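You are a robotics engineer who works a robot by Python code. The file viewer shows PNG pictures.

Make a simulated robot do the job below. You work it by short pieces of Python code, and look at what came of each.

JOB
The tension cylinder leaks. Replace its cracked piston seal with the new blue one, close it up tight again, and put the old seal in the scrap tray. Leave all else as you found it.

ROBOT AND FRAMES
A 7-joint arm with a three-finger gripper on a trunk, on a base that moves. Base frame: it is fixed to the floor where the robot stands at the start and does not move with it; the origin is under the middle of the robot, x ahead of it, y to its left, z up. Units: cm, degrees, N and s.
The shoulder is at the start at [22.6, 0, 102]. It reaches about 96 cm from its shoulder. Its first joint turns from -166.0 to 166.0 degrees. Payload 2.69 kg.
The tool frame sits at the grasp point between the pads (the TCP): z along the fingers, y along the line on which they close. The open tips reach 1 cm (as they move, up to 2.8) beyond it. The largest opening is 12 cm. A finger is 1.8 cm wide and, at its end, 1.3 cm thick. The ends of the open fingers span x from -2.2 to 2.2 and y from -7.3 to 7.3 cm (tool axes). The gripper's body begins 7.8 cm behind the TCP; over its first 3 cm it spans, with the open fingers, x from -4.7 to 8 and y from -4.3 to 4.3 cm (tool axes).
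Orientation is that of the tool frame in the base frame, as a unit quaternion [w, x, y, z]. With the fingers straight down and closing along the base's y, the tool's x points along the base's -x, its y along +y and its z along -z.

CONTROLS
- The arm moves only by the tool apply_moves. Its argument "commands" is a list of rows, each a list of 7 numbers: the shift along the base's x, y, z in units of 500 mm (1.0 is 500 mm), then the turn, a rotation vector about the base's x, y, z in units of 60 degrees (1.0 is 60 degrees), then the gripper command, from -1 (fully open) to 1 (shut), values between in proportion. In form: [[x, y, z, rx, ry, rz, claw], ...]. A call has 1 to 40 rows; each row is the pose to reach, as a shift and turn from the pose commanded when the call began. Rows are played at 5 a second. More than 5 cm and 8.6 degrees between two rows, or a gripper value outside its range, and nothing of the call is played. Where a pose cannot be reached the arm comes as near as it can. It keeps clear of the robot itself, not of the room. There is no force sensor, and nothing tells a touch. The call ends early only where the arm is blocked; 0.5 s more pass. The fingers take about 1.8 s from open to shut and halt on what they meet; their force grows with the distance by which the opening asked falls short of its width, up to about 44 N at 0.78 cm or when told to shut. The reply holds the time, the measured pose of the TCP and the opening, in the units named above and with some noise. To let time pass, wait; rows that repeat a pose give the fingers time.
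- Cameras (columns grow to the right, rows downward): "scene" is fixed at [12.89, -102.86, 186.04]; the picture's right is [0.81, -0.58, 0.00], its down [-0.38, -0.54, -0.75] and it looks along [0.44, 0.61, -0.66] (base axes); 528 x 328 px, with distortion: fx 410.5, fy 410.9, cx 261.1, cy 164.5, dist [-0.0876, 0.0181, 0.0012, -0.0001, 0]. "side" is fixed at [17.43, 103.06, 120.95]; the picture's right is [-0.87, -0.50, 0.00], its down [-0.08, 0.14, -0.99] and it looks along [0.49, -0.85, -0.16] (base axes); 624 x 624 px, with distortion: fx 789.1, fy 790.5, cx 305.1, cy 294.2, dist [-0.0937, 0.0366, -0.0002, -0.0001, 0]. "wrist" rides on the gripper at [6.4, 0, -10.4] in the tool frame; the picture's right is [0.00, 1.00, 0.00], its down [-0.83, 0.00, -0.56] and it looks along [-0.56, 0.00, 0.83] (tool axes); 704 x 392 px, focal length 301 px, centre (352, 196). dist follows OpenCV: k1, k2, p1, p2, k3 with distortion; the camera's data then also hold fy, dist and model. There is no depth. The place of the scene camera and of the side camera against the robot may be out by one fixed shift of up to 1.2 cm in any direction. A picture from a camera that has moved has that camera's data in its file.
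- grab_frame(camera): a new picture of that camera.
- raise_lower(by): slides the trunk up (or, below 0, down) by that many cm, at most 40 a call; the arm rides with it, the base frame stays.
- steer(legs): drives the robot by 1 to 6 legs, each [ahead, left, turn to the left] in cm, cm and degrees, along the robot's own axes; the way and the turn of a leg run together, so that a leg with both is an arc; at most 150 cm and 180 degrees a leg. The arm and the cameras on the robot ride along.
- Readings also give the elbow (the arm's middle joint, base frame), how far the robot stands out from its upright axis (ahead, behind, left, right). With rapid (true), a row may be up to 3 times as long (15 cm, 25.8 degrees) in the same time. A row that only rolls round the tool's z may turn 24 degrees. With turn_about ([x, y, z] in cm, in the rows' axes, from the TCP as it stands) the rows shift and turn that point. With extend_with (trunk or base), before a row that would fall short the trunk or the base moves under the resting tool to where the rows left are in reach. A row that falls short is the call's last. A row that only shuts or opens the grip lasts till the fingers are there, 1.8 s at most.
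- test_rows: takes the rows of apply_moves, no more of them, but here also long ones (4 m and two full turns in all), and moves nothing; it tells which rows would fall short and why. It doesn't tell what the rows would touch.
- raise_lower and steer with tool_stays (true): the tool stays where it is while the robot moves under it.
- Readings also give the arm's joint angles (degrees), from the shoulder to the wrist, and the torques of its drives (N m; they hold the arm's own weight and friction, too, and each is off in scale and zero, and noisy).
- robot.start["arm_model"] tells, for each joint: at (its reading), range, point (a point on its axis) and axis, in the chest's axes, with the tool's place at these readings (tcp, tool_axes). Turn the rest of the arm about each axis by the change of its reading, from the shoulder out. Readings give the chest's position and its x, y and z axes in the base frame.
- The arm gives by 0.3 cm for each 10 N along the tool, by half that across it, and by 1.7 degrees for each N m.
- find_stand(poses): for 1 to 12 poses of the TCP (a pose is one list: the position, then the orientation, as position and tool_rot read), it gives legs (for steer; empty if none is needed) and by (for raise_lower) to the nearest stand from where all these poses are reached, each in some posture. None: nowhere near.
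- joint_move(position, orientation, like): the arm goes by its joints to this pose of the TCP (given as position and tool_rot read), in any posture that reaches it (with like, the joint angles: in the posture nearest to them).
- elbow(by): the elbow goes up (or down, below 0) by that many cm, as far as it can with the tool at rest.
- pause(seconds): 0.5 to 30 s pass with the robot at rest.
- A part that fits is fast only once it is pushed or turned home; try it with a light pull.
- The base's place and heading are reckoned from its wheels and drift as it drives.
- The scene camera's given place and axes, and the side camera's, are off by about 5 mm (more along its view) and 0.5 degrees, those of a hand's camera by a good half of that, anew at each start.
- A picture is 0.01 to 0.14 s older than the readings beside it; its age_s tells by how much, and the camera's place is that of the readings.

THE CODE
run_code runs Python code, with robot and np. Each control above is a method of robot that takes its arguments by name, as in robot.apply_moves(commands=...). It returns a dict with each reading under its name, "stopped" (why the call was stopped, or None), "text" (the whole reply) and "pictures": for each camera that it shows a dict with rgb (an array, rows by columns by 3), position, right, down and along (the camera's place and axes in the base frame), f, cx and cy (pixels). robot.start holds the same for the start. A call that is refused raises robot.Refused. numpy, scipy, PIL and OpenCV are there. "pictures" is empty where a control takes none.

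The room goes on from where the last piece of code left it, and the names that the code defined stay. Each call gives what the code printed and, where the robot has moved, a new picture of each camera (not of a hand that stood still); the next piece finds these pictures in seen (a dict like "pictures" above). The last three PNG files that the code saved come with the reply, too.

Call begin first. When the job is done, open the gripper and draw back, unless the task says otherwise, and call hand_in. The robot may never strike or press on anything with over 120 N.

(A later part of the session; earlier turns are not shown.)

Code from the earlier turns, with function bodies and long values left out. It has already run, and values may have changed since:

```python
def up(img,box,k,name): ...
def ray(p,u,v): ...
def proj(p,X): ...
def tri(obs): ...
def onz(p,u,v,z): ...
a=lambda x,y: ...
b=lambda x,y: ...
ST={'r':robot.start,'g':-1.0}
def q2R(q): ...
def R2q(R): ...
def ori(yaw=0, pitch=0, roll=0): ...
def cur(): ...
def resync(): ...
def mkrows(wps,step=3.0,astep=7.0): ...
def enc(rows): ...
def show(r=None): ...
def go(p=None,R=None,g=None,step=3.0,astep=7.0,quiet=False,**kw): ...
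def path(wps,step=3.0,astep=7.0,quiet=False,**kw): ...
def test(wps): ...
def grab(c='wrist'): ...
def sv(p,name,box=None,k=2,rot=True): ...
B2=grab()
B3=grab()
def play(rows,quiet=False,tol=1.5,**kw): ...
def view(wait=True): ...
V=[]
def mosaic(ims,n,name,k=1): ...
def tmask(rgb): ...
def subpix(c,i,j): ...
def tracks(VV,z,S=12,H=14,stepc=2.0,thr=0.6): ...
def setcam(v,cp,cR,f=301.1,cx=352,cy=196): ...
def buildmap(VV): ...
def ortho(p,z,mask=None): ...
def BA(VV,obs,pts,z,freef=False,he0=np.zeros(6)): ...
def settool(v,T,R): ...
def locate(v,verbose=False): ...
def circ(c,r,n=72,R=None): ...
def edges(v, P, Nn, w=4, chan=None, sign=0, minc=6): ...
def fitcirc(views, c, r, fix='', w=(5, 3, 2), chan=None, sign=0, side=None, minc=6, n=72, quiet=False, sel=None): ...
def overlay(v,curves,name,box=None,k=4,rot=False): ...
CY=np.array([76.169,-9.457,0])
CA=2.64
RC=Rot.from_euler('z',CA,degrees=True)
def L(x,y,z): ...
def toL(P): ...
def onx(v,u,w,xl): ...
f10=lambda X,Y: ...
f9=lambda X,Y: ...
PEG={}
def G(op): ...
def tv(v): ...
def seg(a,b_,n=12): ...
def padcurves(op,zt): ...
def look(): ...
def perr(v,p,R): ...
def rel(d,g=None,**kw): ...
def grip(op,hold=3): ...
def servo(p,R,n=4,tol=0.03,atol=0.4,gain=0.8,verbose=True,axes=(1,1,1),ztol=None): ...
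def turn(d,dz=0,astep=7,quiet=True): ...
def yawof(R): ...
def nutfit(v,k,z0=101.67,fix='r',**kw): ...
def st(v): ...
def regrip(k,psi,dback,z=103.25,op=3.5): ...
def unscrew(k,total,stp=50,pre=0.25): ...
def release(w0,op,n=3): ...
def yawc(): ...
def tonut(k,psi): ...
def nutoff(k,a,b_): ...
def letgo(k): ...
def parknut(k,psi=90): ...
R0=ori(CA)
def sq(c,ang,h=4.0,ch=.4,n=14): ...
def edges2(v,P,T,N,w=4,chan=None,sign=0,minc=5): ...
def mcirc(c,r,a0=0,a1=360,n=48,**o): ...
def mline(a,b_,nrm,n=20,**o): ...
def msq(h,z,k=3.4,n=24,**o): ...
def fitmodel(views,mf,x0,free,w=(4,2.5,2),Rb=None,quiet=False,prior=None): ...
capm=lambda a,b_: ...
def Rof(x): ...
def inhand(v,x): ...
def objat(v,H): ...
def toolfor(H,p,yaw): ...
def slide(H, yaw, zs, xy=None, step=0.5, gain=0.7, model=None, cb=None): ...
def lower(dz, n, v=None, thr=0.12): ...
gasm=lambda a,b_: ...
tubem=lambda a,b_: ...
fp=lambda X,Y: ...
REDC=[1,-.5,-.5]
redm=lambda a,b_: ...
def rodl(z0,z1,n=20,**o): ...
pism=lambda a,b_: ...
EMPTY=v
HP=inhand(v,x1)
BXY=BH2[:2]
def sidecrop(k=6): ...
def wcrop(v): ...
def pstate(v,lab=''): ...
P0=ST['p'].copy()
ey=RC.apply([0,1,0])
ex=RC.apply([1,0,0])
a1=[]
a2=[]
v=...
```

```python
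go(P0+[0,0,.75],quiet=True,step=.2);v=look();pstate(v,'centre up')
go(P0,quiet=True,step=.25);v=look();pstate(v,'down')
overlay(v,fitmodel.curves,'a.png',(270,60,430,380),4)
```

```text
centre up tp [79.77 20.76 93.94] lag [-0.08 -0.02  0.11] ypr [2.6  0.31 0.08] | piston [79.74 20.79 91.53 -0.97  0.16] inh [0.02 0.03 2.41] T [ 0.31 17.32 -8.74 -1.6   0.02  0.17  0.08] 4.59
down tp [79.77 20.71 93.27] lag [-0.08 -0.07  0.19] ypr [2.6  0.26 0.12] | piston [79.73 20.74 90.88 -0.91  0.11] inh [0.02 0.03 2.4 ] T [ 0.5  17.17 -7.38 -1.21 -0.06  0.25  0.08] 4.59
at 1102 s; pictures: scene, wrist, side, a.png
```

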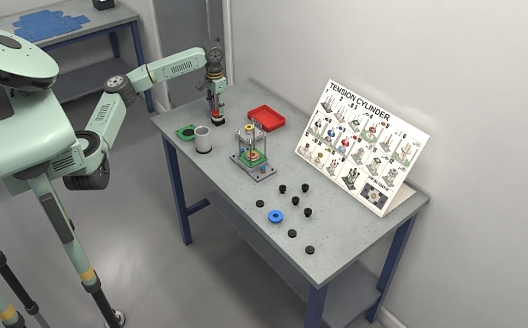

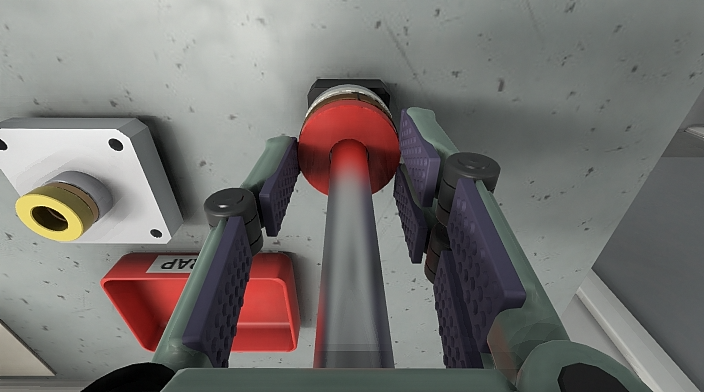

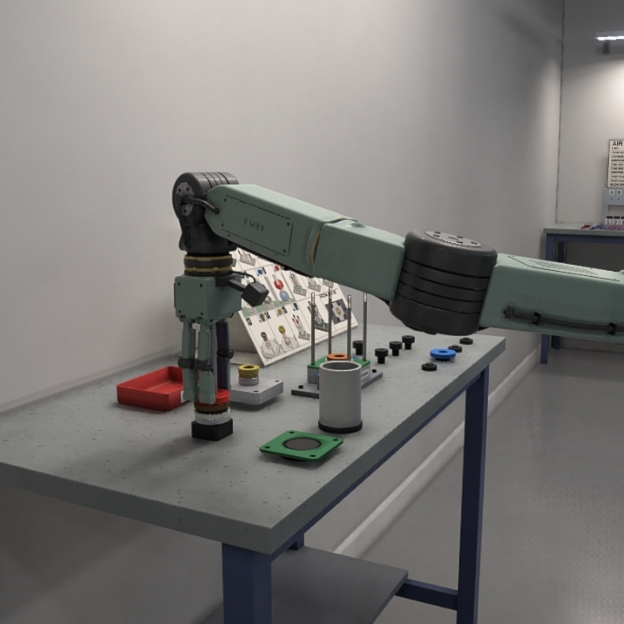

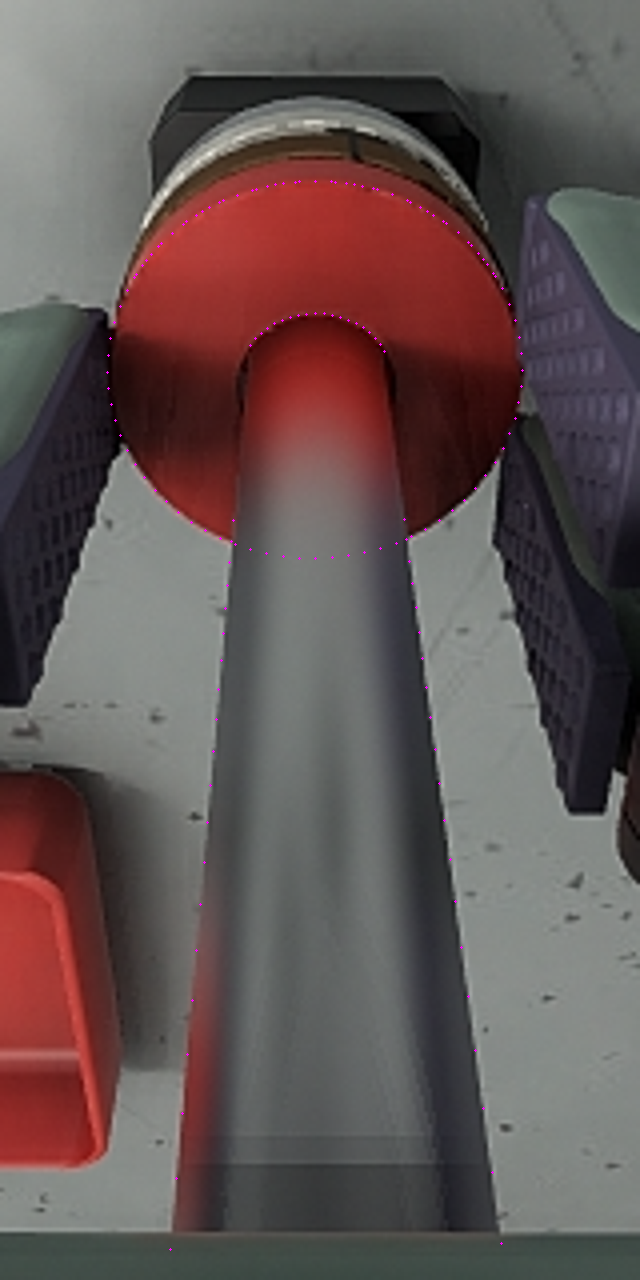

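```python
release(4.75,5.6);rel((0,0,.6),quiet=True);v=look();XP=pstate(v,'free')
v=servo((*XP[:2],93.5),R0,tol=.04,atol=.3)
v=lower(.1,7,thr=.13);rel((0,0,.13),quiet=True)
print(grip(3.7,5));v=look();HP0=HP
x1=fitmodel([v],pism,XP,'x y rx ry',w=(3,2,2));HP=inhand(v,x1);pstate(v,'gripped');P0=ST['p'].copy()
a1=[];a2=[]
def pstate(v,lab='',x0=None):
    global LASTP
    x0=objat(v,HP) if x0 is None else np.r_[objat(v,HP)[:3],x0[3:6],0,0]
    x1=fitmodel([v],pism,x0,'x y z rx ry',w=(5,3,2),quiet=True);h=inhand(v,x1);LASTP=x1
    print(lab,'tp',v['tp'].round(2),'lag',(v['tp']-v['cp']).round(2),'ypr',yawof(v['tR']),'| piston',x1[:5].round(2),'inh',h[0].round(2),'T',v['T'],v['open']);return x1
LASTP=x1
for d in (.25,.5,.75,1.0):
    go(P0+ex*d+[0,0,.15*d],quiet=True,step=.25);v=look();pstate(v,'x %.2f'%d,LASTP);a1.append(sidecrop());a2.append(wcrop(v))
mosaic(a1+a2,4,'a.png')
```

```text
free tp [79.78 20.7  93.74] lag [-0.06 -0.08  0.06] ypr [2.6  0.27 0.16] | piston [79.71 20.66 90.88 -0.01  0.11] inh [ 0.06 -0.04  2.86] T [ 0.29 16.01 -7.15 -1.33  0.06  0.12  0.07] 5.61
  servo 4 [-0.015, 0.05, 0.034] [-0.15, -0.28, 0.05] 127
  z 93.370 lag -0.007 [ 0.41 16.12 -7.33 -1.2  -0.02  0.09  0.04] 120
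  z 93.269 lag -0.008 [ 0.07 15.76 -7.52 -0.79  0.    0.15  0.07] 128
  z 93.168 lag -0.009 [-0.08 16.45 -7.73 -1.57  0.01  0.1   0.05] 123
  z 93.173 lag 0.096 [ 0.45 16.35 -7.16 -1.23 -0.02  0.16  0.06] 125
  z 93.083 lag 0.106 [-0.15 16.39 -7.03 -1.41  0.02  0.09  0.09] 125
  z 93.079 lag 0.202 [ 0.46 14.68 -6.24 -1.14 -0.02  0.21  0.07] 123
4.59
fit [79.703, 20.659, 90.88, 0.038, -0.003, 2.706, 0.0, 0.0] n 122 med 0.2
gripped tp [79.7  20.62 93.09] lag [-0.09 -0.12  0.19] ypr [2.61 0.2  0.18] | piston [79.71 20.66 90.87  0.05 -0.02] inh [-0.02  0.03  2.21] T [ 0.56 14.73 -6.75 -1.15 -0.01  0.17  0.1 ] 4.59
x 0.25 tp [79.9  20.7  93.09] lag [-0.13 -0.04  0.16] ypr [ 2.59  0.46 -0.1 ] | piston [79.91 20.73 90.87 -0.25  0.73] inh [-0.02  0.03  2.22] T [ 1.12 16.78 -7.88 -1.27  0.01 -0.59  0.1 ] 4.59
x 0.50 tp [79.99 20.71 93.1 ] lag [-0.29 -0.05  0.13] ypr [ 2.64  0.97 -0.11] | piston [79.98 20.73 90.87 -0.26  1.66] inh [-0.03  0.03  2.23] T [ 1.34 16.99 -7.82 -1.55  0.4  -1.79  0.02] 4.59
x 0.75 tp [80.06 20.71 93.1 ] lag [-0.47 -0.06  0.1 ] ypr [ 2.66  1.56 -0.08] | piston [80.04 20.73 90.87 -0.21  2.32] inh [-0.04  0.03  2.23] T [ 1.91 17.43 -8.64 -1.93  0.69 -2.91  0.08] 4.59
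x 1.00 tp [80.16 20.71 93.11] lag [-0.62 -0.07  0.07] ypr [ 2.64  2.27 -0.02] | piston [80.11 20.74 90.88 -0.16  3.33] inh [-0.03  0.03  2.23] T [ 1.99 19.02 -9.23 -2.74  1.33 -4.19  0.07] 4.59
at 1122 s; pictures: scene, wrist, side, a.png
```

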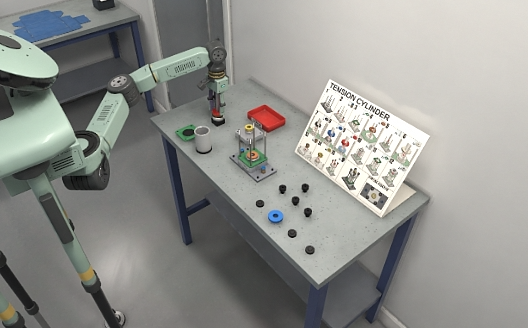

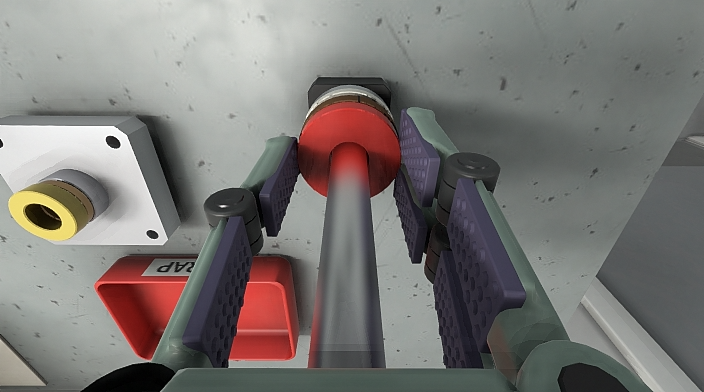

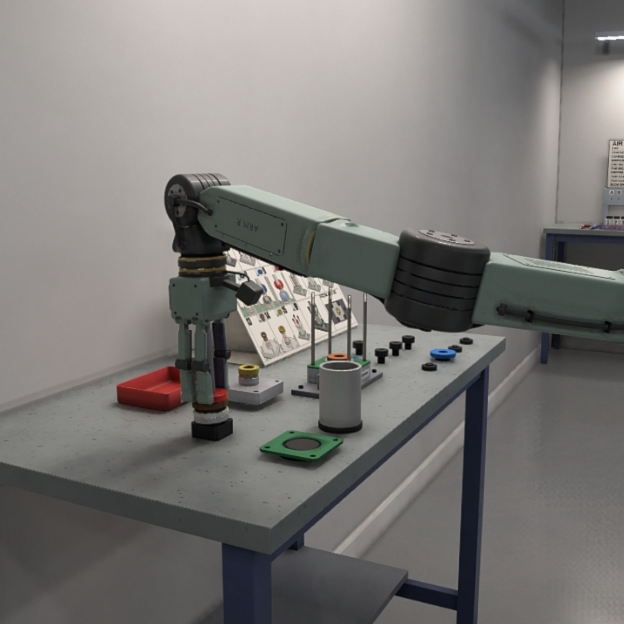

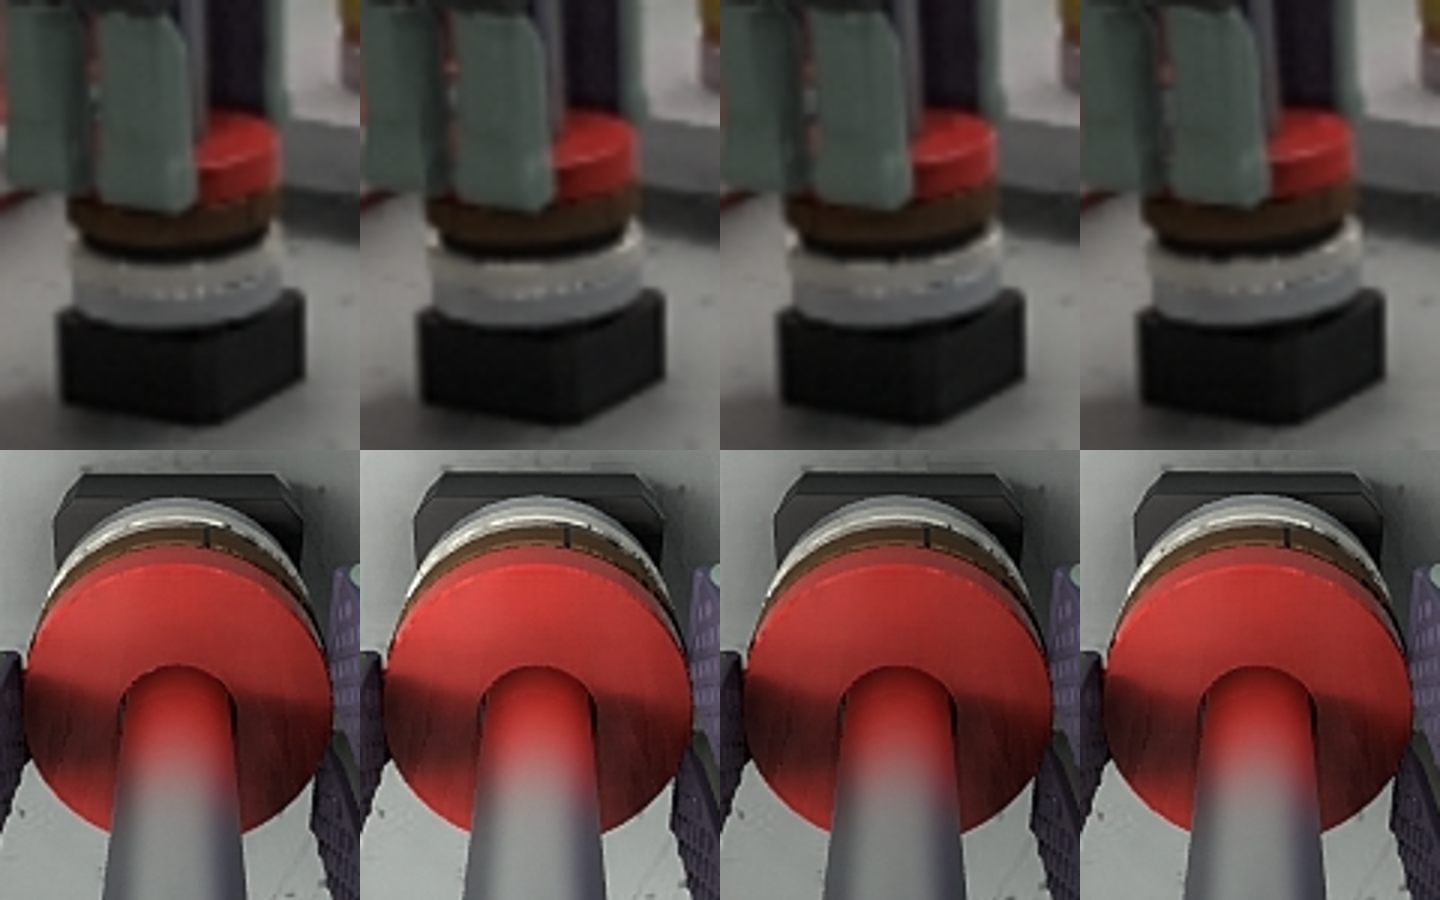

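```python
a1=[];a2=[]
for i in range(4):
    rel((0,0,.2),quiet=True);v=look();pstate(v,'up %d'%i,LASTP);a1.append(sidecrop());a2.append(wcrop(v))
    if abs(LASTP[4]-yawof(v['tR'])[1])>5: break
mosaic(a1+a2,len(a1),'a.png')
```

```text
up 0 tp [80.47 20.7  93.3 ] lag [-0.31 -0.08  0.06] ypr [ 2.74  0.87 -0.01] | piston [80.45 20.73 91.1   0.4   2.52] inh [-0.02  0.03  2.2 ] T [ 0.93 18.15 -8.77 -2.27  0.97 -2.32  0.08] 4.59
up 1 tp [80.49 20.74 93.53] lag [-0.29 -0.04  0.08] ypr [2.75 0.66 0.05] | piston [80.49 20.76 91.3   0.44  2.02] inh [-0.03  0.02  2.23] T [ 1.09 17.76 -8.26 -1.98  0.56 -1.75  0.05] 4.59
up 2 tp [80.51 20.74 93.64] lag [-0.27 -0.04  0.  ] ypr [2.74 0.64 0.06] | piston [80.52 20.77 91.39  0.41  1.54] inh [-0.04  0.02  2.25] T [ 1.2  18.09 -8.64 -1.88  0.47 -1.68  0.08] 4.59
up 3 tp [80.54 20.75 93.87] lag [-0.24 -0.04  0.03] ypr [2.73 0.6  0.06] | piston [80.55 20.77 91.63  0.36  1.54] inh [-0.04  0.02  2.25] T [ 1.03 17.62 -8.67 -1.78  0.52 -1.49  0.13] 4.59
at 1126 s; pictures: scene, wrist, side, a.png
```

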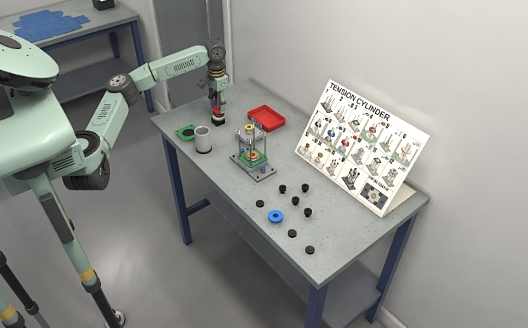

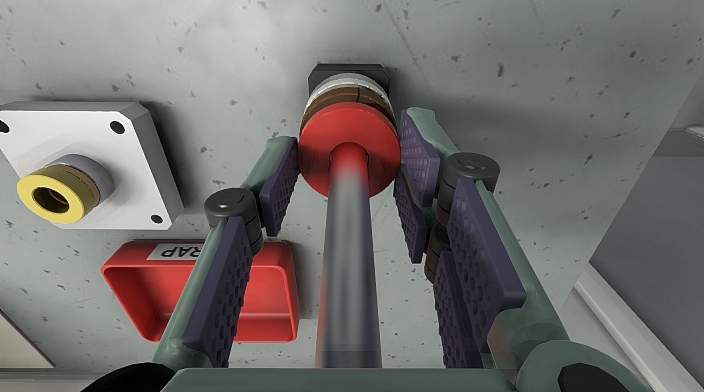

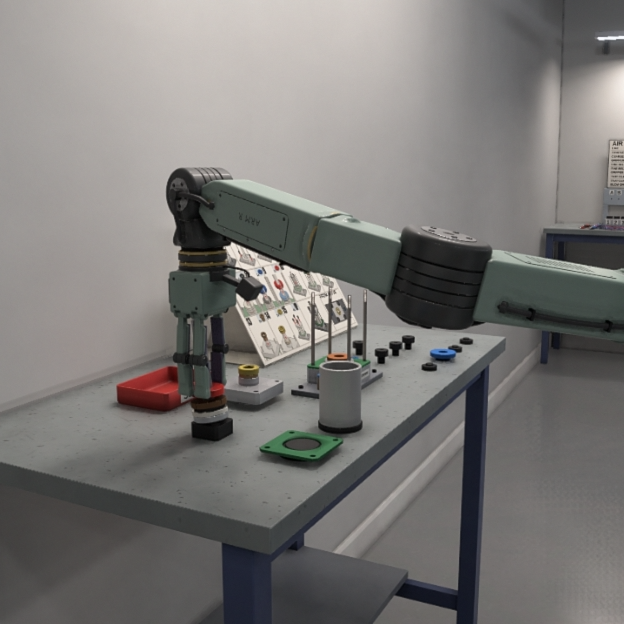

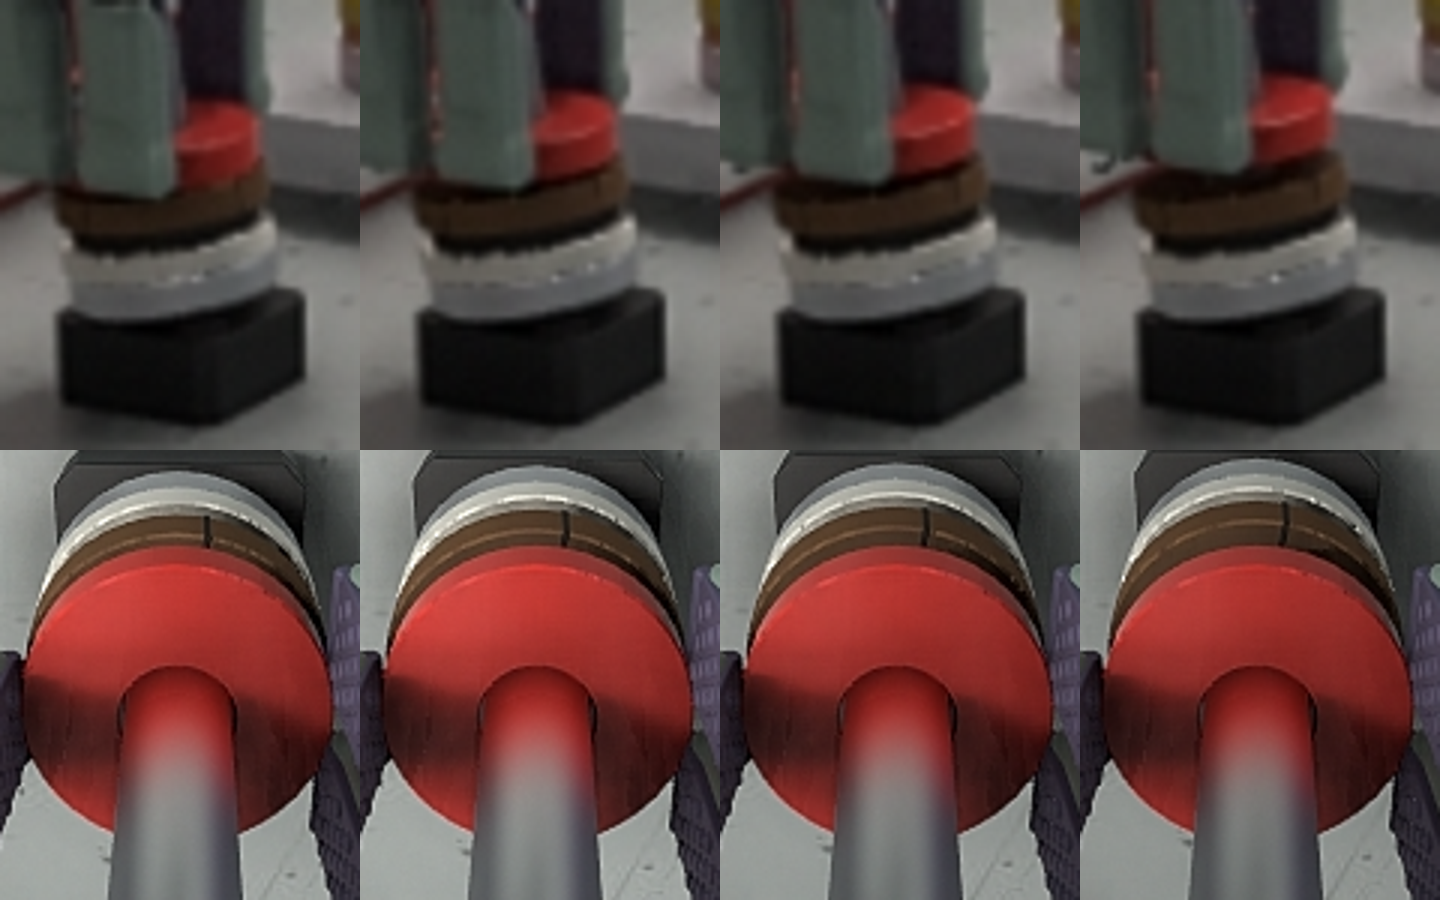

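```python
z=ST['p'][2];go([*(P0[:2]+[0.02,.05]),z],step=.25,quiet=True);v=look();st(v);a1=[sidecrop()];a2=[wcrop(v)]
redm2=lambda a,b_:[mcirc((0,0,0),2.356,n=72,side='far',chan=REDC,sign=-1),mcirc((0,0,0),2.356,120,240,n=30,chan=REDC,sign=0,minc=2),mcirc((0,0,0),.9,120,240,n=20,sign=1,minc=2)]
x1=fitmodel([v],redm2,objat(v,HP),'x y z rx ry',w=(3,2,2));HR=inhand(v,x1);print(HR[0])
for z in (92.4,93.4,95):
    v=slide(HR,CA,[z],xy=BXY,step=.4);a1.append(sidecrop());a2.append(wcrop(v))
mosaic(a1+a2,4,'a.png')
```

```text
tp [79.7  20.7  94.09] cmd [79.8  20.78 93.84] ypr [2.65 0.16 0.08] cyaw 2.5 T [ 0.23 16.46 -7.27 -1.52 -0.01  0.07  0.11] op 4.59
fit [79.738, 20.728, 91.82, 0.26, 0.808, 2.746, 0.0, 0.0] n 85 med 0.18
[-0.05  0.03  2.26]
z 92.40 obj [-0.005, 0.015, -0.096] [-0.05, 0.43, 0.11] lag [-0.12, -0.06, 0.14] T [ 0.19 16.28 -7.48 -1.26  0.    0.13  0.08] 4.59
z 93.40 obj [0.069, -0.03, 0.023] [-0.05, 0.46, 0.12] lag [-0.05, -0.1, 0.16] T [ 0.38 16.2  -7.52 -0.78  0.02 -0.02  0.08] 4.59
z 95.00 obj [0.013, -0.01, 0.049] [-0.06, 0.44, 0.11] lag [-0.06, -0.1, 0.2] T [ 0.37 16.02 -6.87 -1.21  0.06  0.06 -0.01] 4.59
at 1134 s; pictures: scene, wrist, side, a.png
```

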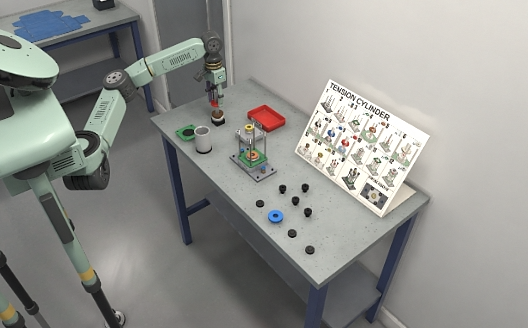

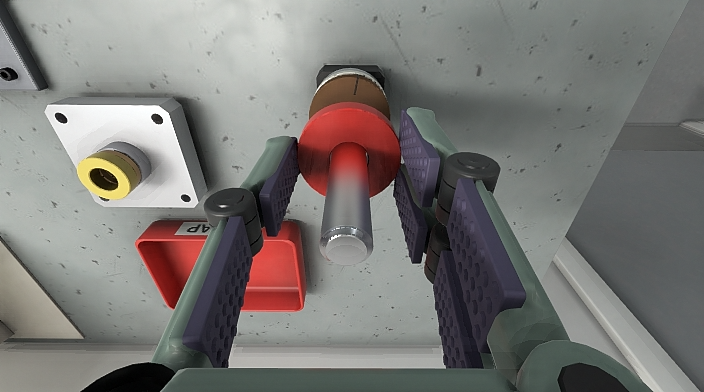

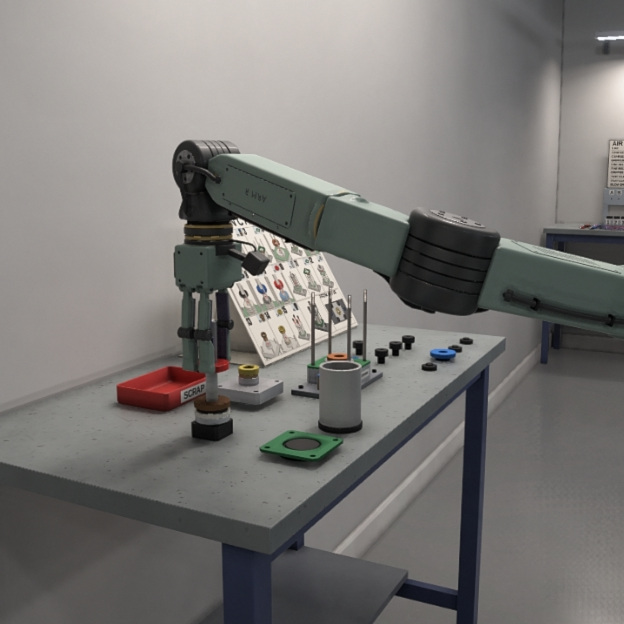

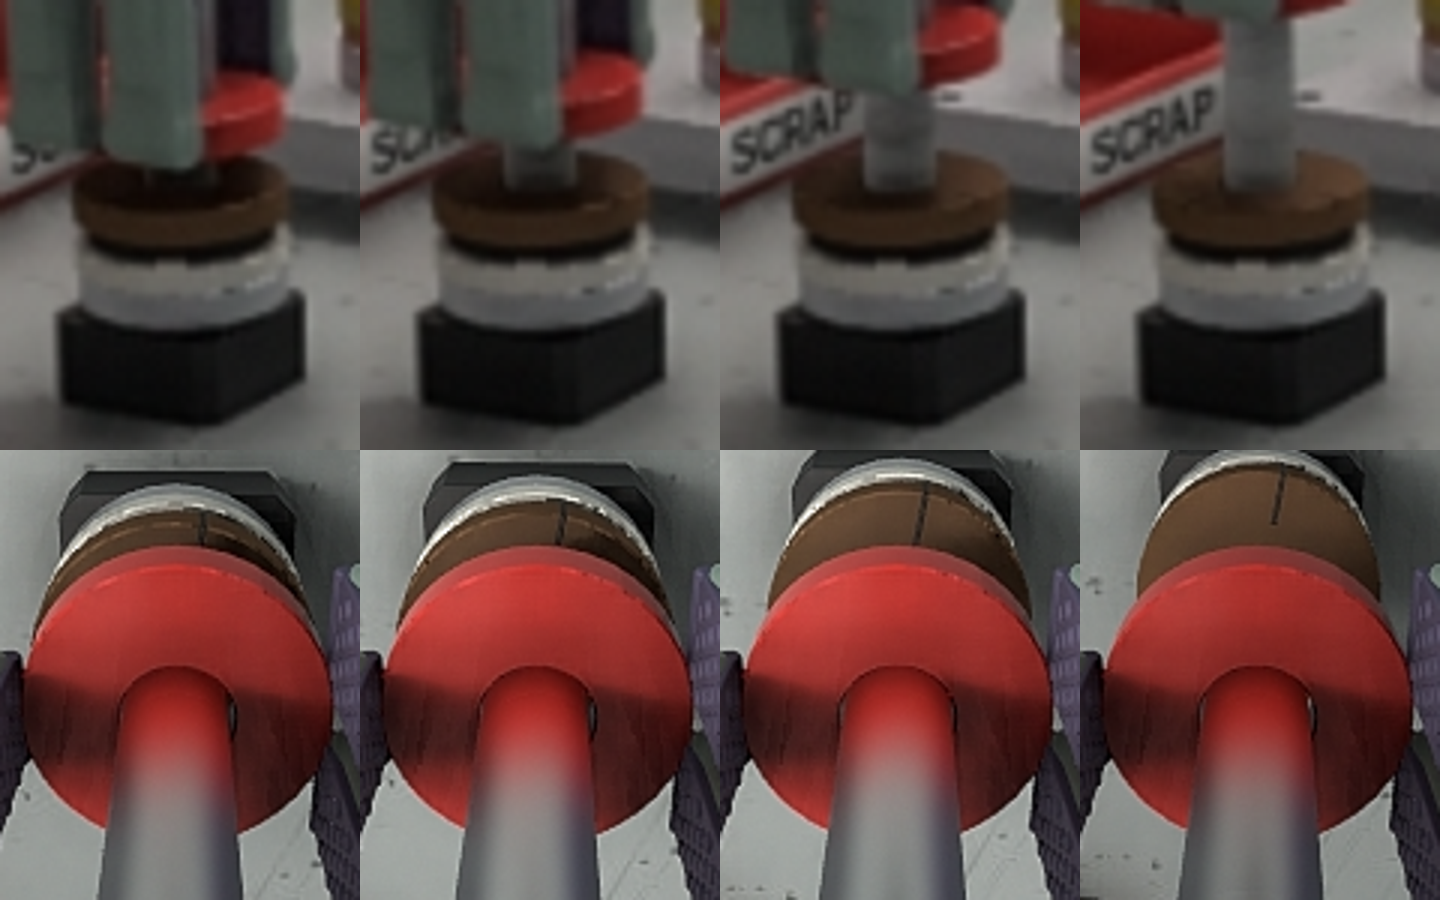

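```python
v=slide(HR,CA,[97.5,100,102.6],xy=BXY-[0,.03],step=.8)
x1=fitmodel([v],redm2,objat(v,HR),'x y z rx ry',w=(3,2,2));HR=inhand(v,x1);print(HR[0])
P1=PEG['p1'][:2];p,R=toolfor(HR,(*P1,87.8),CA)
path([((*ST['p'][:2],107.5),R,ST['g']),((68,0,107.5),R,ST['g']),((66,-24,105),R,ST['g']),(p+[0,0,5],R,ST['g']),(p,R,ST['g'])],step=2.5)
v=servo(p,R,tol=.05,atol=.4,ztol=.12)
x1=fitmodel([v],redm2,objat(v,HR),'x y z rx ry',w=(3,2,2));print(inhand(v,x1)[0])
v=slide(HR,CA,[87.0],xy=P1,step=.4)
v=lower(.12,6,thr=.13);print(objat(v,HR))
```

```text
z 97.50 obj [0.113, -0.068, 0.008] [0.0, 0.01, -0.23] lag [0.04, -0.17, 0.21] T [ 0.26 16.57 -7.26 -1.73 -0.02  0.09  0.14] 4.59
z 100.00 obj [-0.089, 0.058, -0.084] [-0.02, 0.01, -0.23] lag [-0.09, -0.09, 0.12] T [ 0.24 16.82 -7.   -1.83 -0.03  0.15  0.07] 4.59
z 102.60 obj [-0.101, 0.082, -0.039] [-0.01, 0.01, -0.23] lag [-0.16, -0.03, 0.08] T [ 0.23 16.16 -6.55 -1.73  0.01  0.05  0.08] 4.59
fit [79.664, 20.765, 102.556, -0.205, 0.232, 2.409, 0.0, 0.0] n 93 med 0.2
[-0.05  0.02  2.27]
t 1145.7 p [ 66.7  -27.06  90.21] err [-0.19 -0.16  0.14] ypr [ 2.29 -0.57 -0.24] open 4.59 J [-18.9, 106.8, 89.5, 98.2, 73.9, 87.9, 98.6] T [0.06, 13.56, -8.04, -3.47, 0.09, -0.03, 0.05] elb [56.35, 7.85, 114.01] stop None
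  servo 4 [-0.023, -0.07, 0.014] [0.22, -0.21, 0.23] 115
fit [66.979, -26.814, 87.819, 0.074, 0.448, 2.406, 0.0, 0.0] n 95 med 0.17
[-0.04  0.03  2.24]
z 87.00 obj [-0.033, -0.01, 0.037] [-0.21, 0.22, -0.23] lag [-0.07, -0.04, 0.18] T [ 0.2  13.9  -8.12 -3.86 -0.02  0.13  0.04] 4.59
  z 89.194 lag 0.005 [ 0.27 13.26 -8.   -3.19 -0.08  0.06 -0.02] 97
  z 89.025 lag -0.044 [ 0.09 12.98 -8.01 -2.81 -0.05  0.13  0.01] 93
  z 88.961 lag 0.012 [ 0.04 13.08 -7.64 -2.74 -0.08  0.12  0.11] 96
  z 88.954 lag 0.125 [ 0.8  12.26 -6.18 -2.78 -0.06  0.03  0.06] 94
  z 88.944 lag 0.235 [ 0.29 11.36 -6.42 -2.16 -0.15  0.    0.  ] 96
[ 66.96 -26.89  86.68  -0.21  -0.01   2.42   0.     0.  ]
at 1157 s; pictures: scene, wrist, side
```

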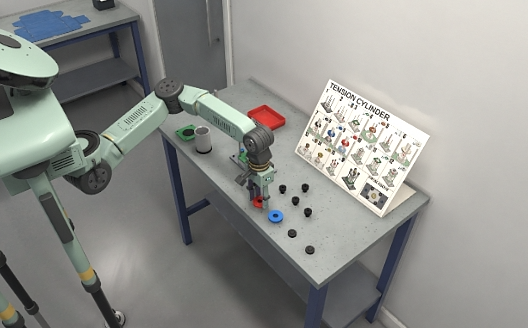

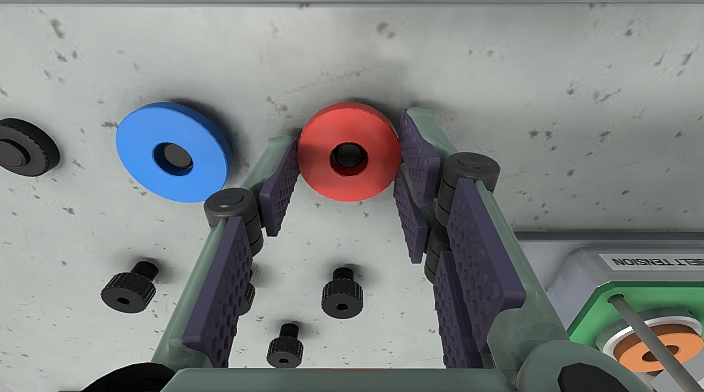

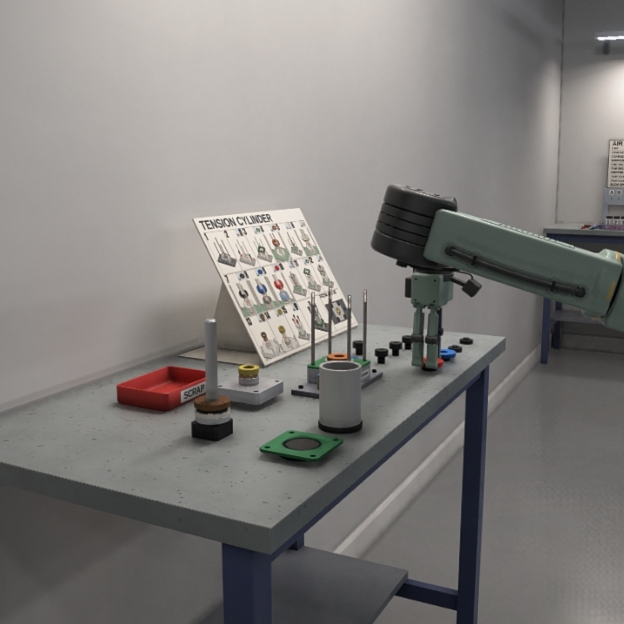

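```python
rel((0,0,.2),quiet=True);release(4.8,5.8);rel((0,0,3),step=1,quiet=True);v=look()
XRED=fitmodel([v],redm2,[*P1,86.69,0,0,CA],'x y',w=(3,2,2))
RS=ori(8,35);dS=RS.apply([0,0,1]);hS=np.array([dS[0],dS[1],0]);hS/=np.linalg.norm(hS)
W_=[((66,-24,105),R0,G(6.2)),((68,0,107.5),R0,G(6.2)),((*BXY,106),ori(8),G(6.2))]
path(W_,step=3,quiet=True);SV=[look()]
pS=np.array([*BXY,91.5])-1.5*hS
test([((72,19.6,103),ori(8,20),-1),(pS-6*hS+[0,0,2],RS,-1),(pS,RS,-1),(pS+[0,0,13],RS,-1),((95,10,102),ori(0,35),-1),((95,10,91),ori(0,35),-1)])
path([((73,19.8,105),ori(8,15),G(6.2)),(pS-5*hS+[0,0,3],RS,G(6.2))],step=2.5);SV.append(look())
BRN=[1,0,-1]
sealm=lambda a,b_:[mcirc((0,0,0),2.41+a,n=72,side='far',chan=BRN,sign=-1,minc=3),mcirc((0,0,0),2.41+a,n=72,side='near',minc=2)]
XS=fitmodel(SV,sealm,[*BXY,90.0,0,0,0],'x y z a',w=(3,2,2))
overlay(SV[1],fitmodel.curves,'a.png',(270,90,430,250),6,True);overlay(SV[0],fitmodel.curves,'b.png',(290,30,410,170),6)
```

```text
fit [66.995, -26.916, 86.69, 0.0, 0.0, 2.64, 0.0, 0.0] n 95 med 0.21
every row is in reach
t 1167.5 p [73.27 19.67 94.71] err [-0.05 -0.14  0.21] ypr [  7.96 -34.87  -0.1 ] open 6.21 J [-84.3, 91.3, 74.0, 118.8, 104.8, 77.6, 136.4] T [-0.16, 11.64, -8.04, -1.25, 0.63, -0.72, 0.13] elb [29.49, 35.37, 105.05] stop None
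fit [79.64, 20.68, 90.032, 0.0, 0.0, 0.0, -0.003, 0.0] n 126 med 0.26
at 1168 s; pictures: scene, wrist, side, a.png, b.png
```

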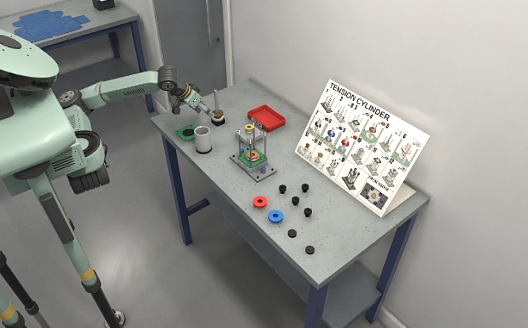

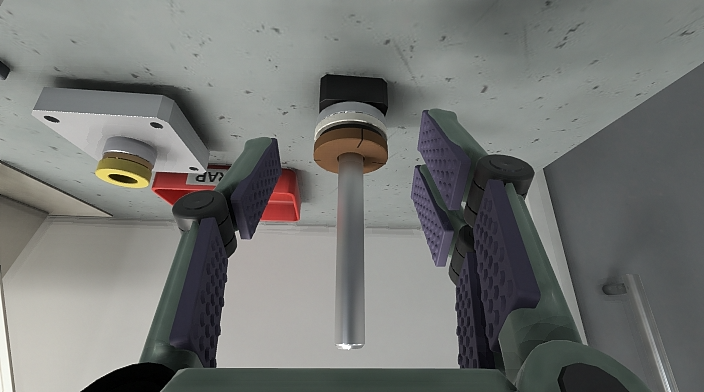

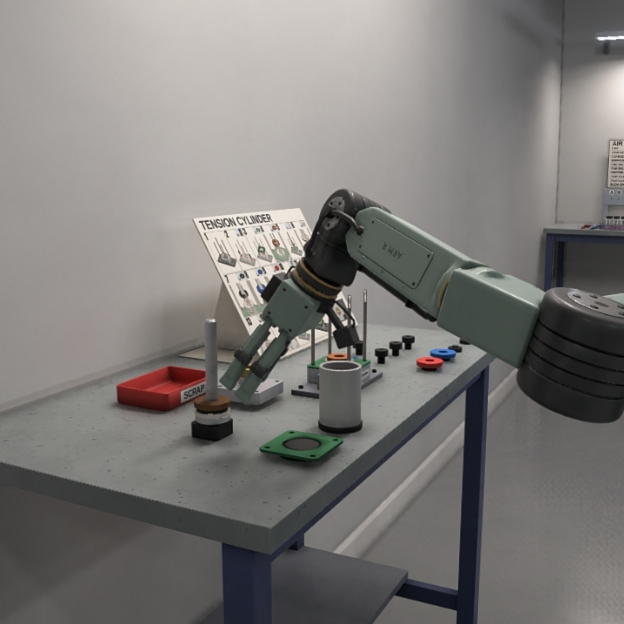

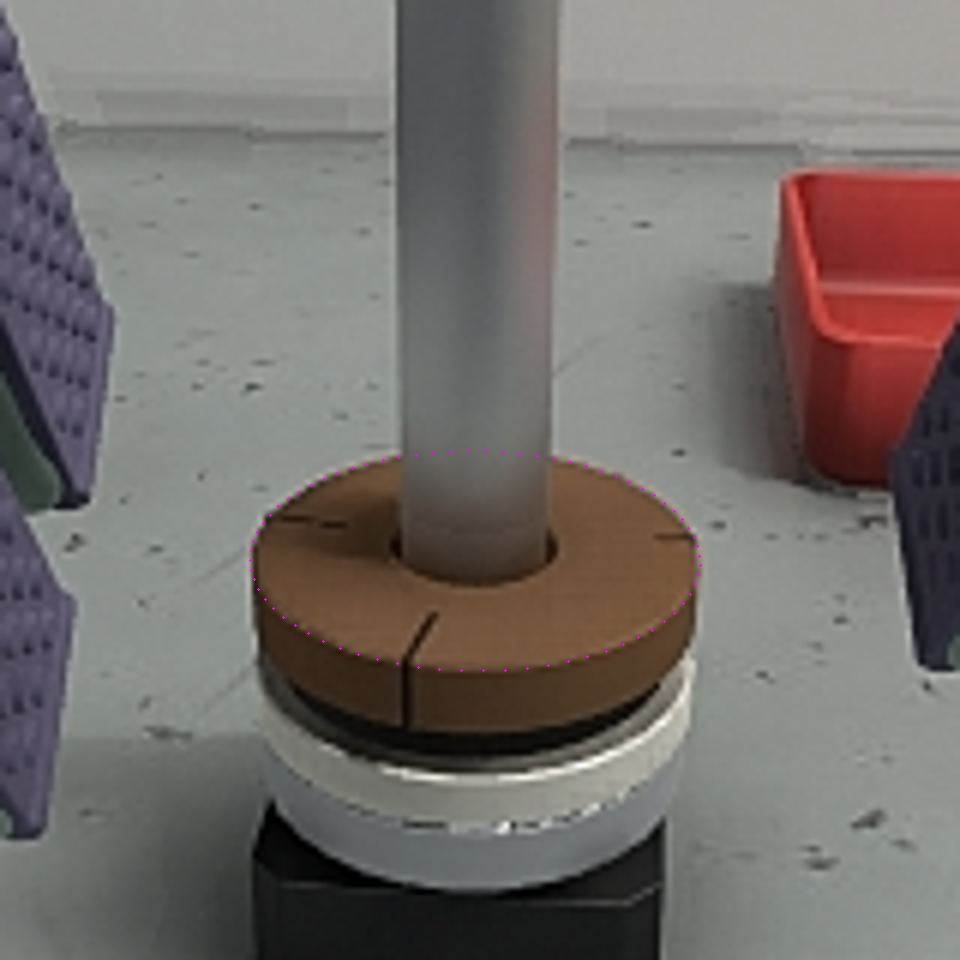

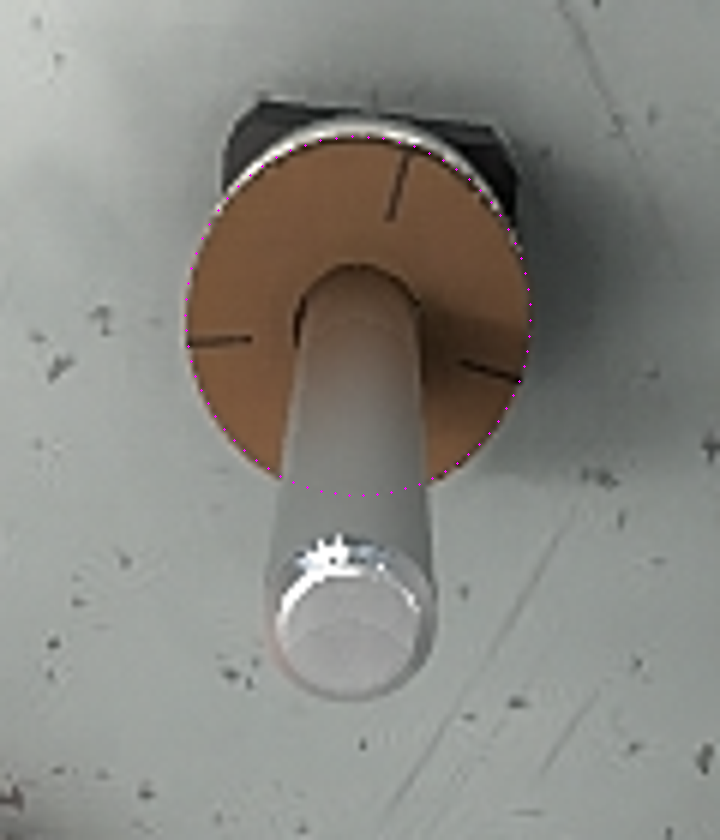

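```python
Cc=np.array([*XS[:2],89.2]);pS=Cc-RS.apply([.3,0,2.7]);print(pS)
go(pS-2*hS+[0,0,1],RS,step=1.2,quiet=True);go(pS,RS,step=.7,quiet=True);v=servo(pS,RS,tol=.05,atol=.4,ztol=.06)
a1=[overlay(grab('side'),[],None,(182,365,252,445),6)];a2=[overlay(v,[],None,(280,70,420,230),3)]
print(grip(4.2,5));v=look();st(v);xg=fitmodel([v],sealm,XS,'x y',w=(3,2,2));HS=inhand(v,xg);print(HS[0])
a1.append(overlay(grab('side'),[],None,(182,365,252,445),6));a2.append(overlay(v,[],None,(280,70,420,230),3))
rel((0,0,.7),step=.25,quiet=True);v=look();st(v)
a1.append(overlay(grab('side'),[],None,(182,365,252,445),6));a2.append(overlay(v,[],None,(280,70,420,230),3))
mosaic(a1+a2,3,'a.png')
```

```text
[78.35 20.5  91.58]
  servo 1 [-0.016, -0.038, 0.002] [0.15, -0.19, 0.02] 48
4.8
tp [78.36 20.53 91.59] cmd [78.29 20.6  91.46] ypr [  8.08 -34.8   -0.18] cyaw 8.0 T [ 0.92 12.75 -8.86 -0.79  0.5  -0.58  0.16] op 4.8
fit [79.645, 20.711, 90.032, 0.0, 0.0, 0.0, -0.003, 0.0] n 64 med 0.18
[-0.17  0.    2.02]
tp [78.32 20.49 92.31] cmd [78.29 20.6  92.16] ypr [  8.06 -34.78  -0.16] cyaw 8.0 T [ 0.05 12.51 -8.23 -0.57  0.51 -0.59  0.1 ] op 4.8
at 1176 s; pictures: scene, wrist, side, a.png
```

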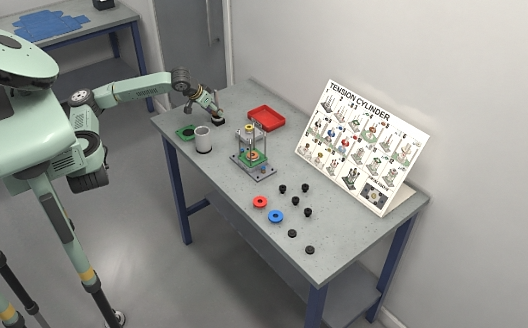

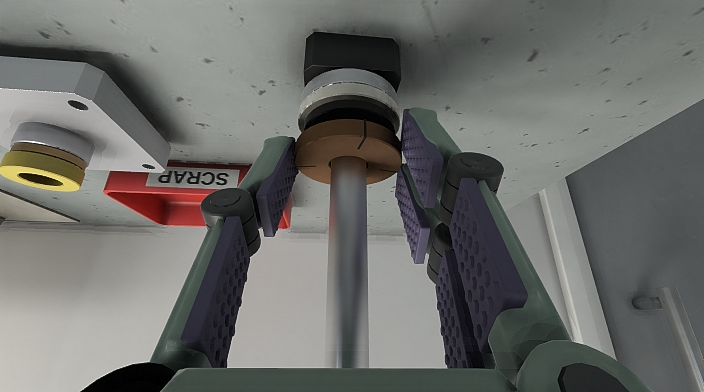

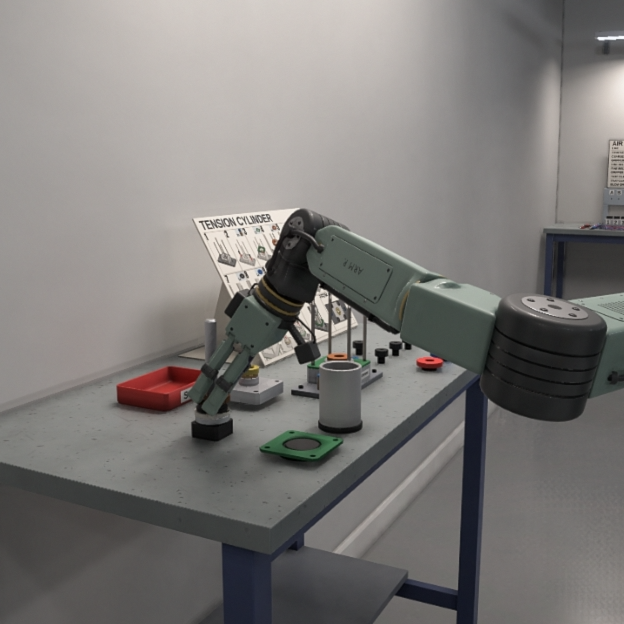

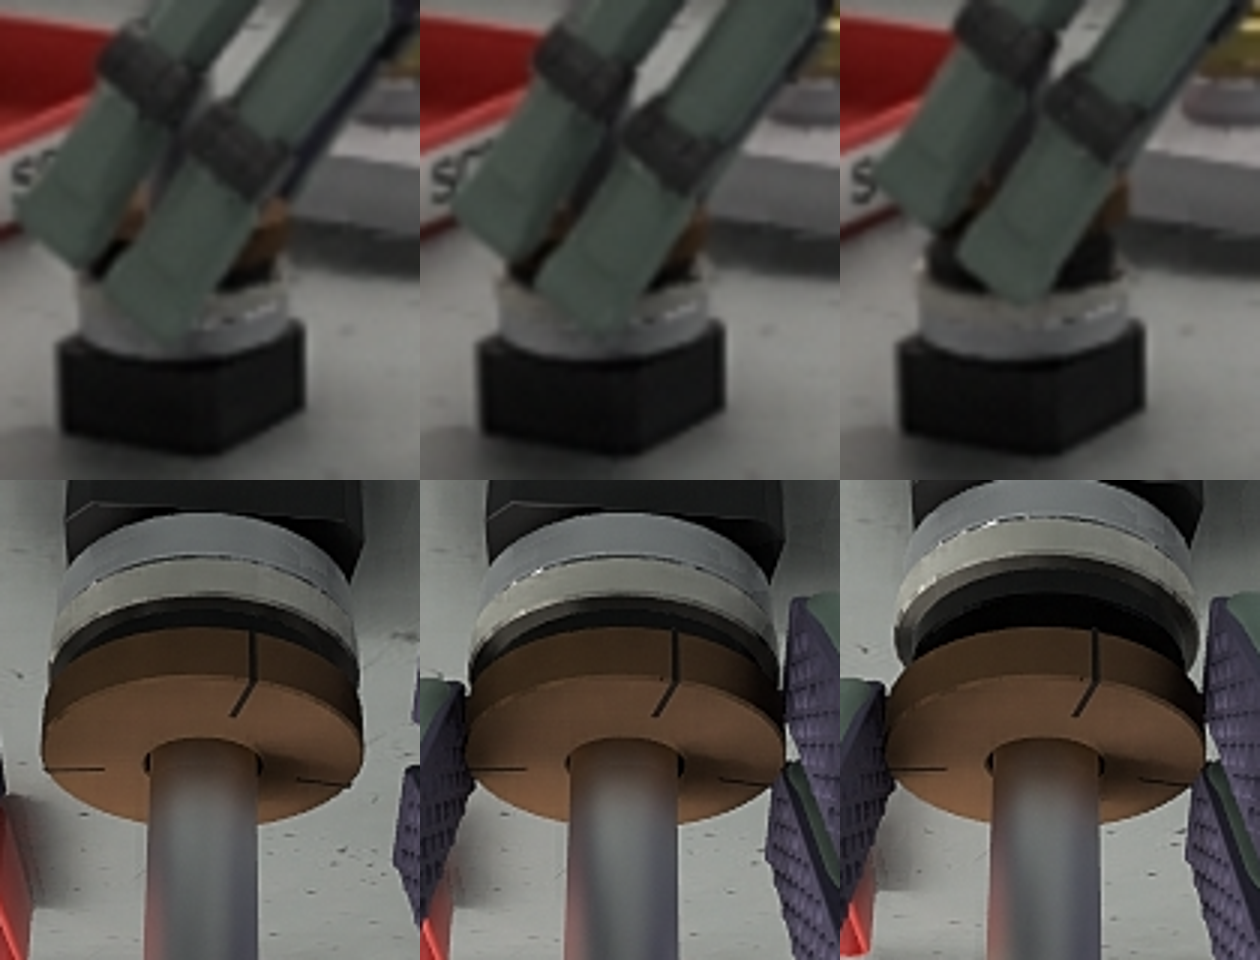

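```python
ax=np.array([79.65,20.69])
v=slide(HS,0,[92,94,96.5,99,101,102.8],xy=ax,step=.7)
x1=fitmodel([v],sealm,objat(v,HS),'x y z',w=(3,2,2));print(inhand(v,x1)[0])
print([tri([(V[20],*a_),(V[19],*b_)]) for a_,b_ in (((275,176),(159,259)),((422,172),(316,253)),((414,239),(320,318)),((291,241),(192,322)))])
```

```text
z 92.00 obj [0.01, 0.07, -0.02] [0.01, 0.03, -0.01] lag [0.06, -0.04, 0.12] T [ 0.4  11.93 -8.81 -1.68  0.56 -0.61  0.06] 4.8
z 94.00 obj [-0.08, -0.04, -0.014] [0.01, 0.03, 0.0] lag [-0.02, -0.1, 0.11] T [ 0.31 12.64 -8.78 -1.59  0.61 -0.71  0.16] 4.8
z 96.50 obj [0.122, 0.023, -0.042] [0.02, 0.05, -0.01] lag [0.13, -0.06, 0.07] T [ 0.06 12.66 -8.56 -2.31  0.5  -0.72  0.01] 4.8
z 99.00 obj [-0.09, -0.027, 0.024] [0.02, 0.02, -0.01] lag [-0.0, -0.1, 0.09] T [ 0.11 12.25 -8.22 -2.41  0.55 -0.62  0.11] 4.8
z 101.00 obj [-0.104, 0.028, -0.056] [0.02, 0.02, -0.01] lag [-0.08, -0.06, 0.03] T [-0.19 12.03 -8.52 -3.19  0.54 -0.66  0.05] 4.8
z 102.80 obj [-0.03, -0.018, 0.136] [0.03, -0.01, -0.01] lag [-0.08, -0.09, 0.17] T [ 0.17 12.85 -8.14 -2.27  0.44 -0.68  0.11] 4.8
fit [79.651, 20.68, 102.916, 0.027, -0.007, -0.008, 0.0, 0.0] n 72 med 0.2
[-0.19  0.01  2.05]
[(array([92.1 ,  3.07, 87.94]), [0.1, 0.1]), (array([92.53, 16.81, 86.66]), [0.1, 0.1]), (array([100.44,  16.94,  88.24]), [0.1, 0.1]), (array([101.67,   3.22,  87.84]), [0.01, 0.01])]
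at 1185 s; pictures: scene, wrist, side
```

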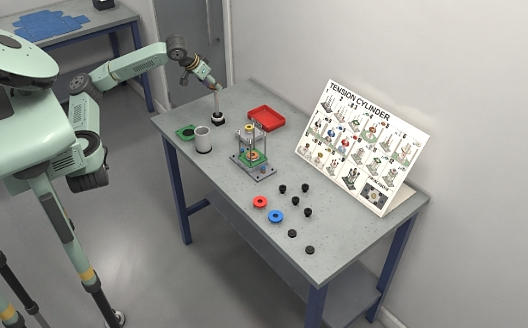

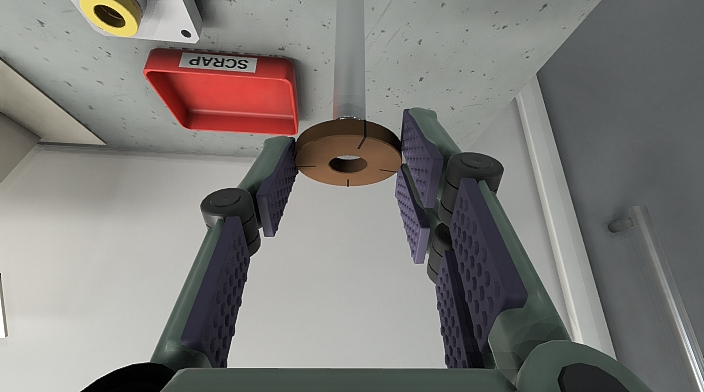

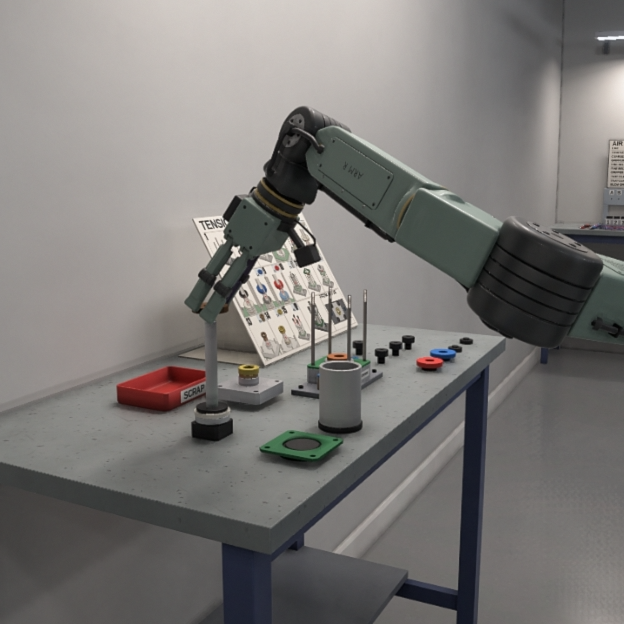

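```python
RT_=ori(0,20);pT=np.array([97,10.8,86.5])-RT_.apply([.3,0,2.7])
W_=[(ST['p']+[0,0,1.5],ST['R'],ST['g']),((86,11,104),ori(0,32),ST['g']),(pT+[0,0,8],RT_,ST['g']),(pT+[0,0,2.5],RT_,ST['g'])]
test(W_+[(pT,RT_,1)])
path(W_,step=2);v=look();st(v);print(v['n'])
```

```text
every row is in reach
t 1189.1 p [96.38 10.81 91.83] err [0.02 0.01 0.19] ypr [  0.08 -19.81  -0.48] open 4.8 J [-36.5, 96.2, 82.4, 53.8, 95.0, 80.6, 162.3] T [0.78, 19.18, -6.51, -0.41, 0.11, -0.42, 0.12] elb [53.29, 18.11, 108.13] stop None
tp [96.31 10.73 91.83] cmd [96.36 10.8  91.64] ypr [ -0.04 -19.87  -0.51] cyaw 0.0 T [ 0.19 19.31 -6.15 -0.11  0.11 -0.48  0.12] op 4.8
97
at 1190 s; pictures: scene, wrist, side
```

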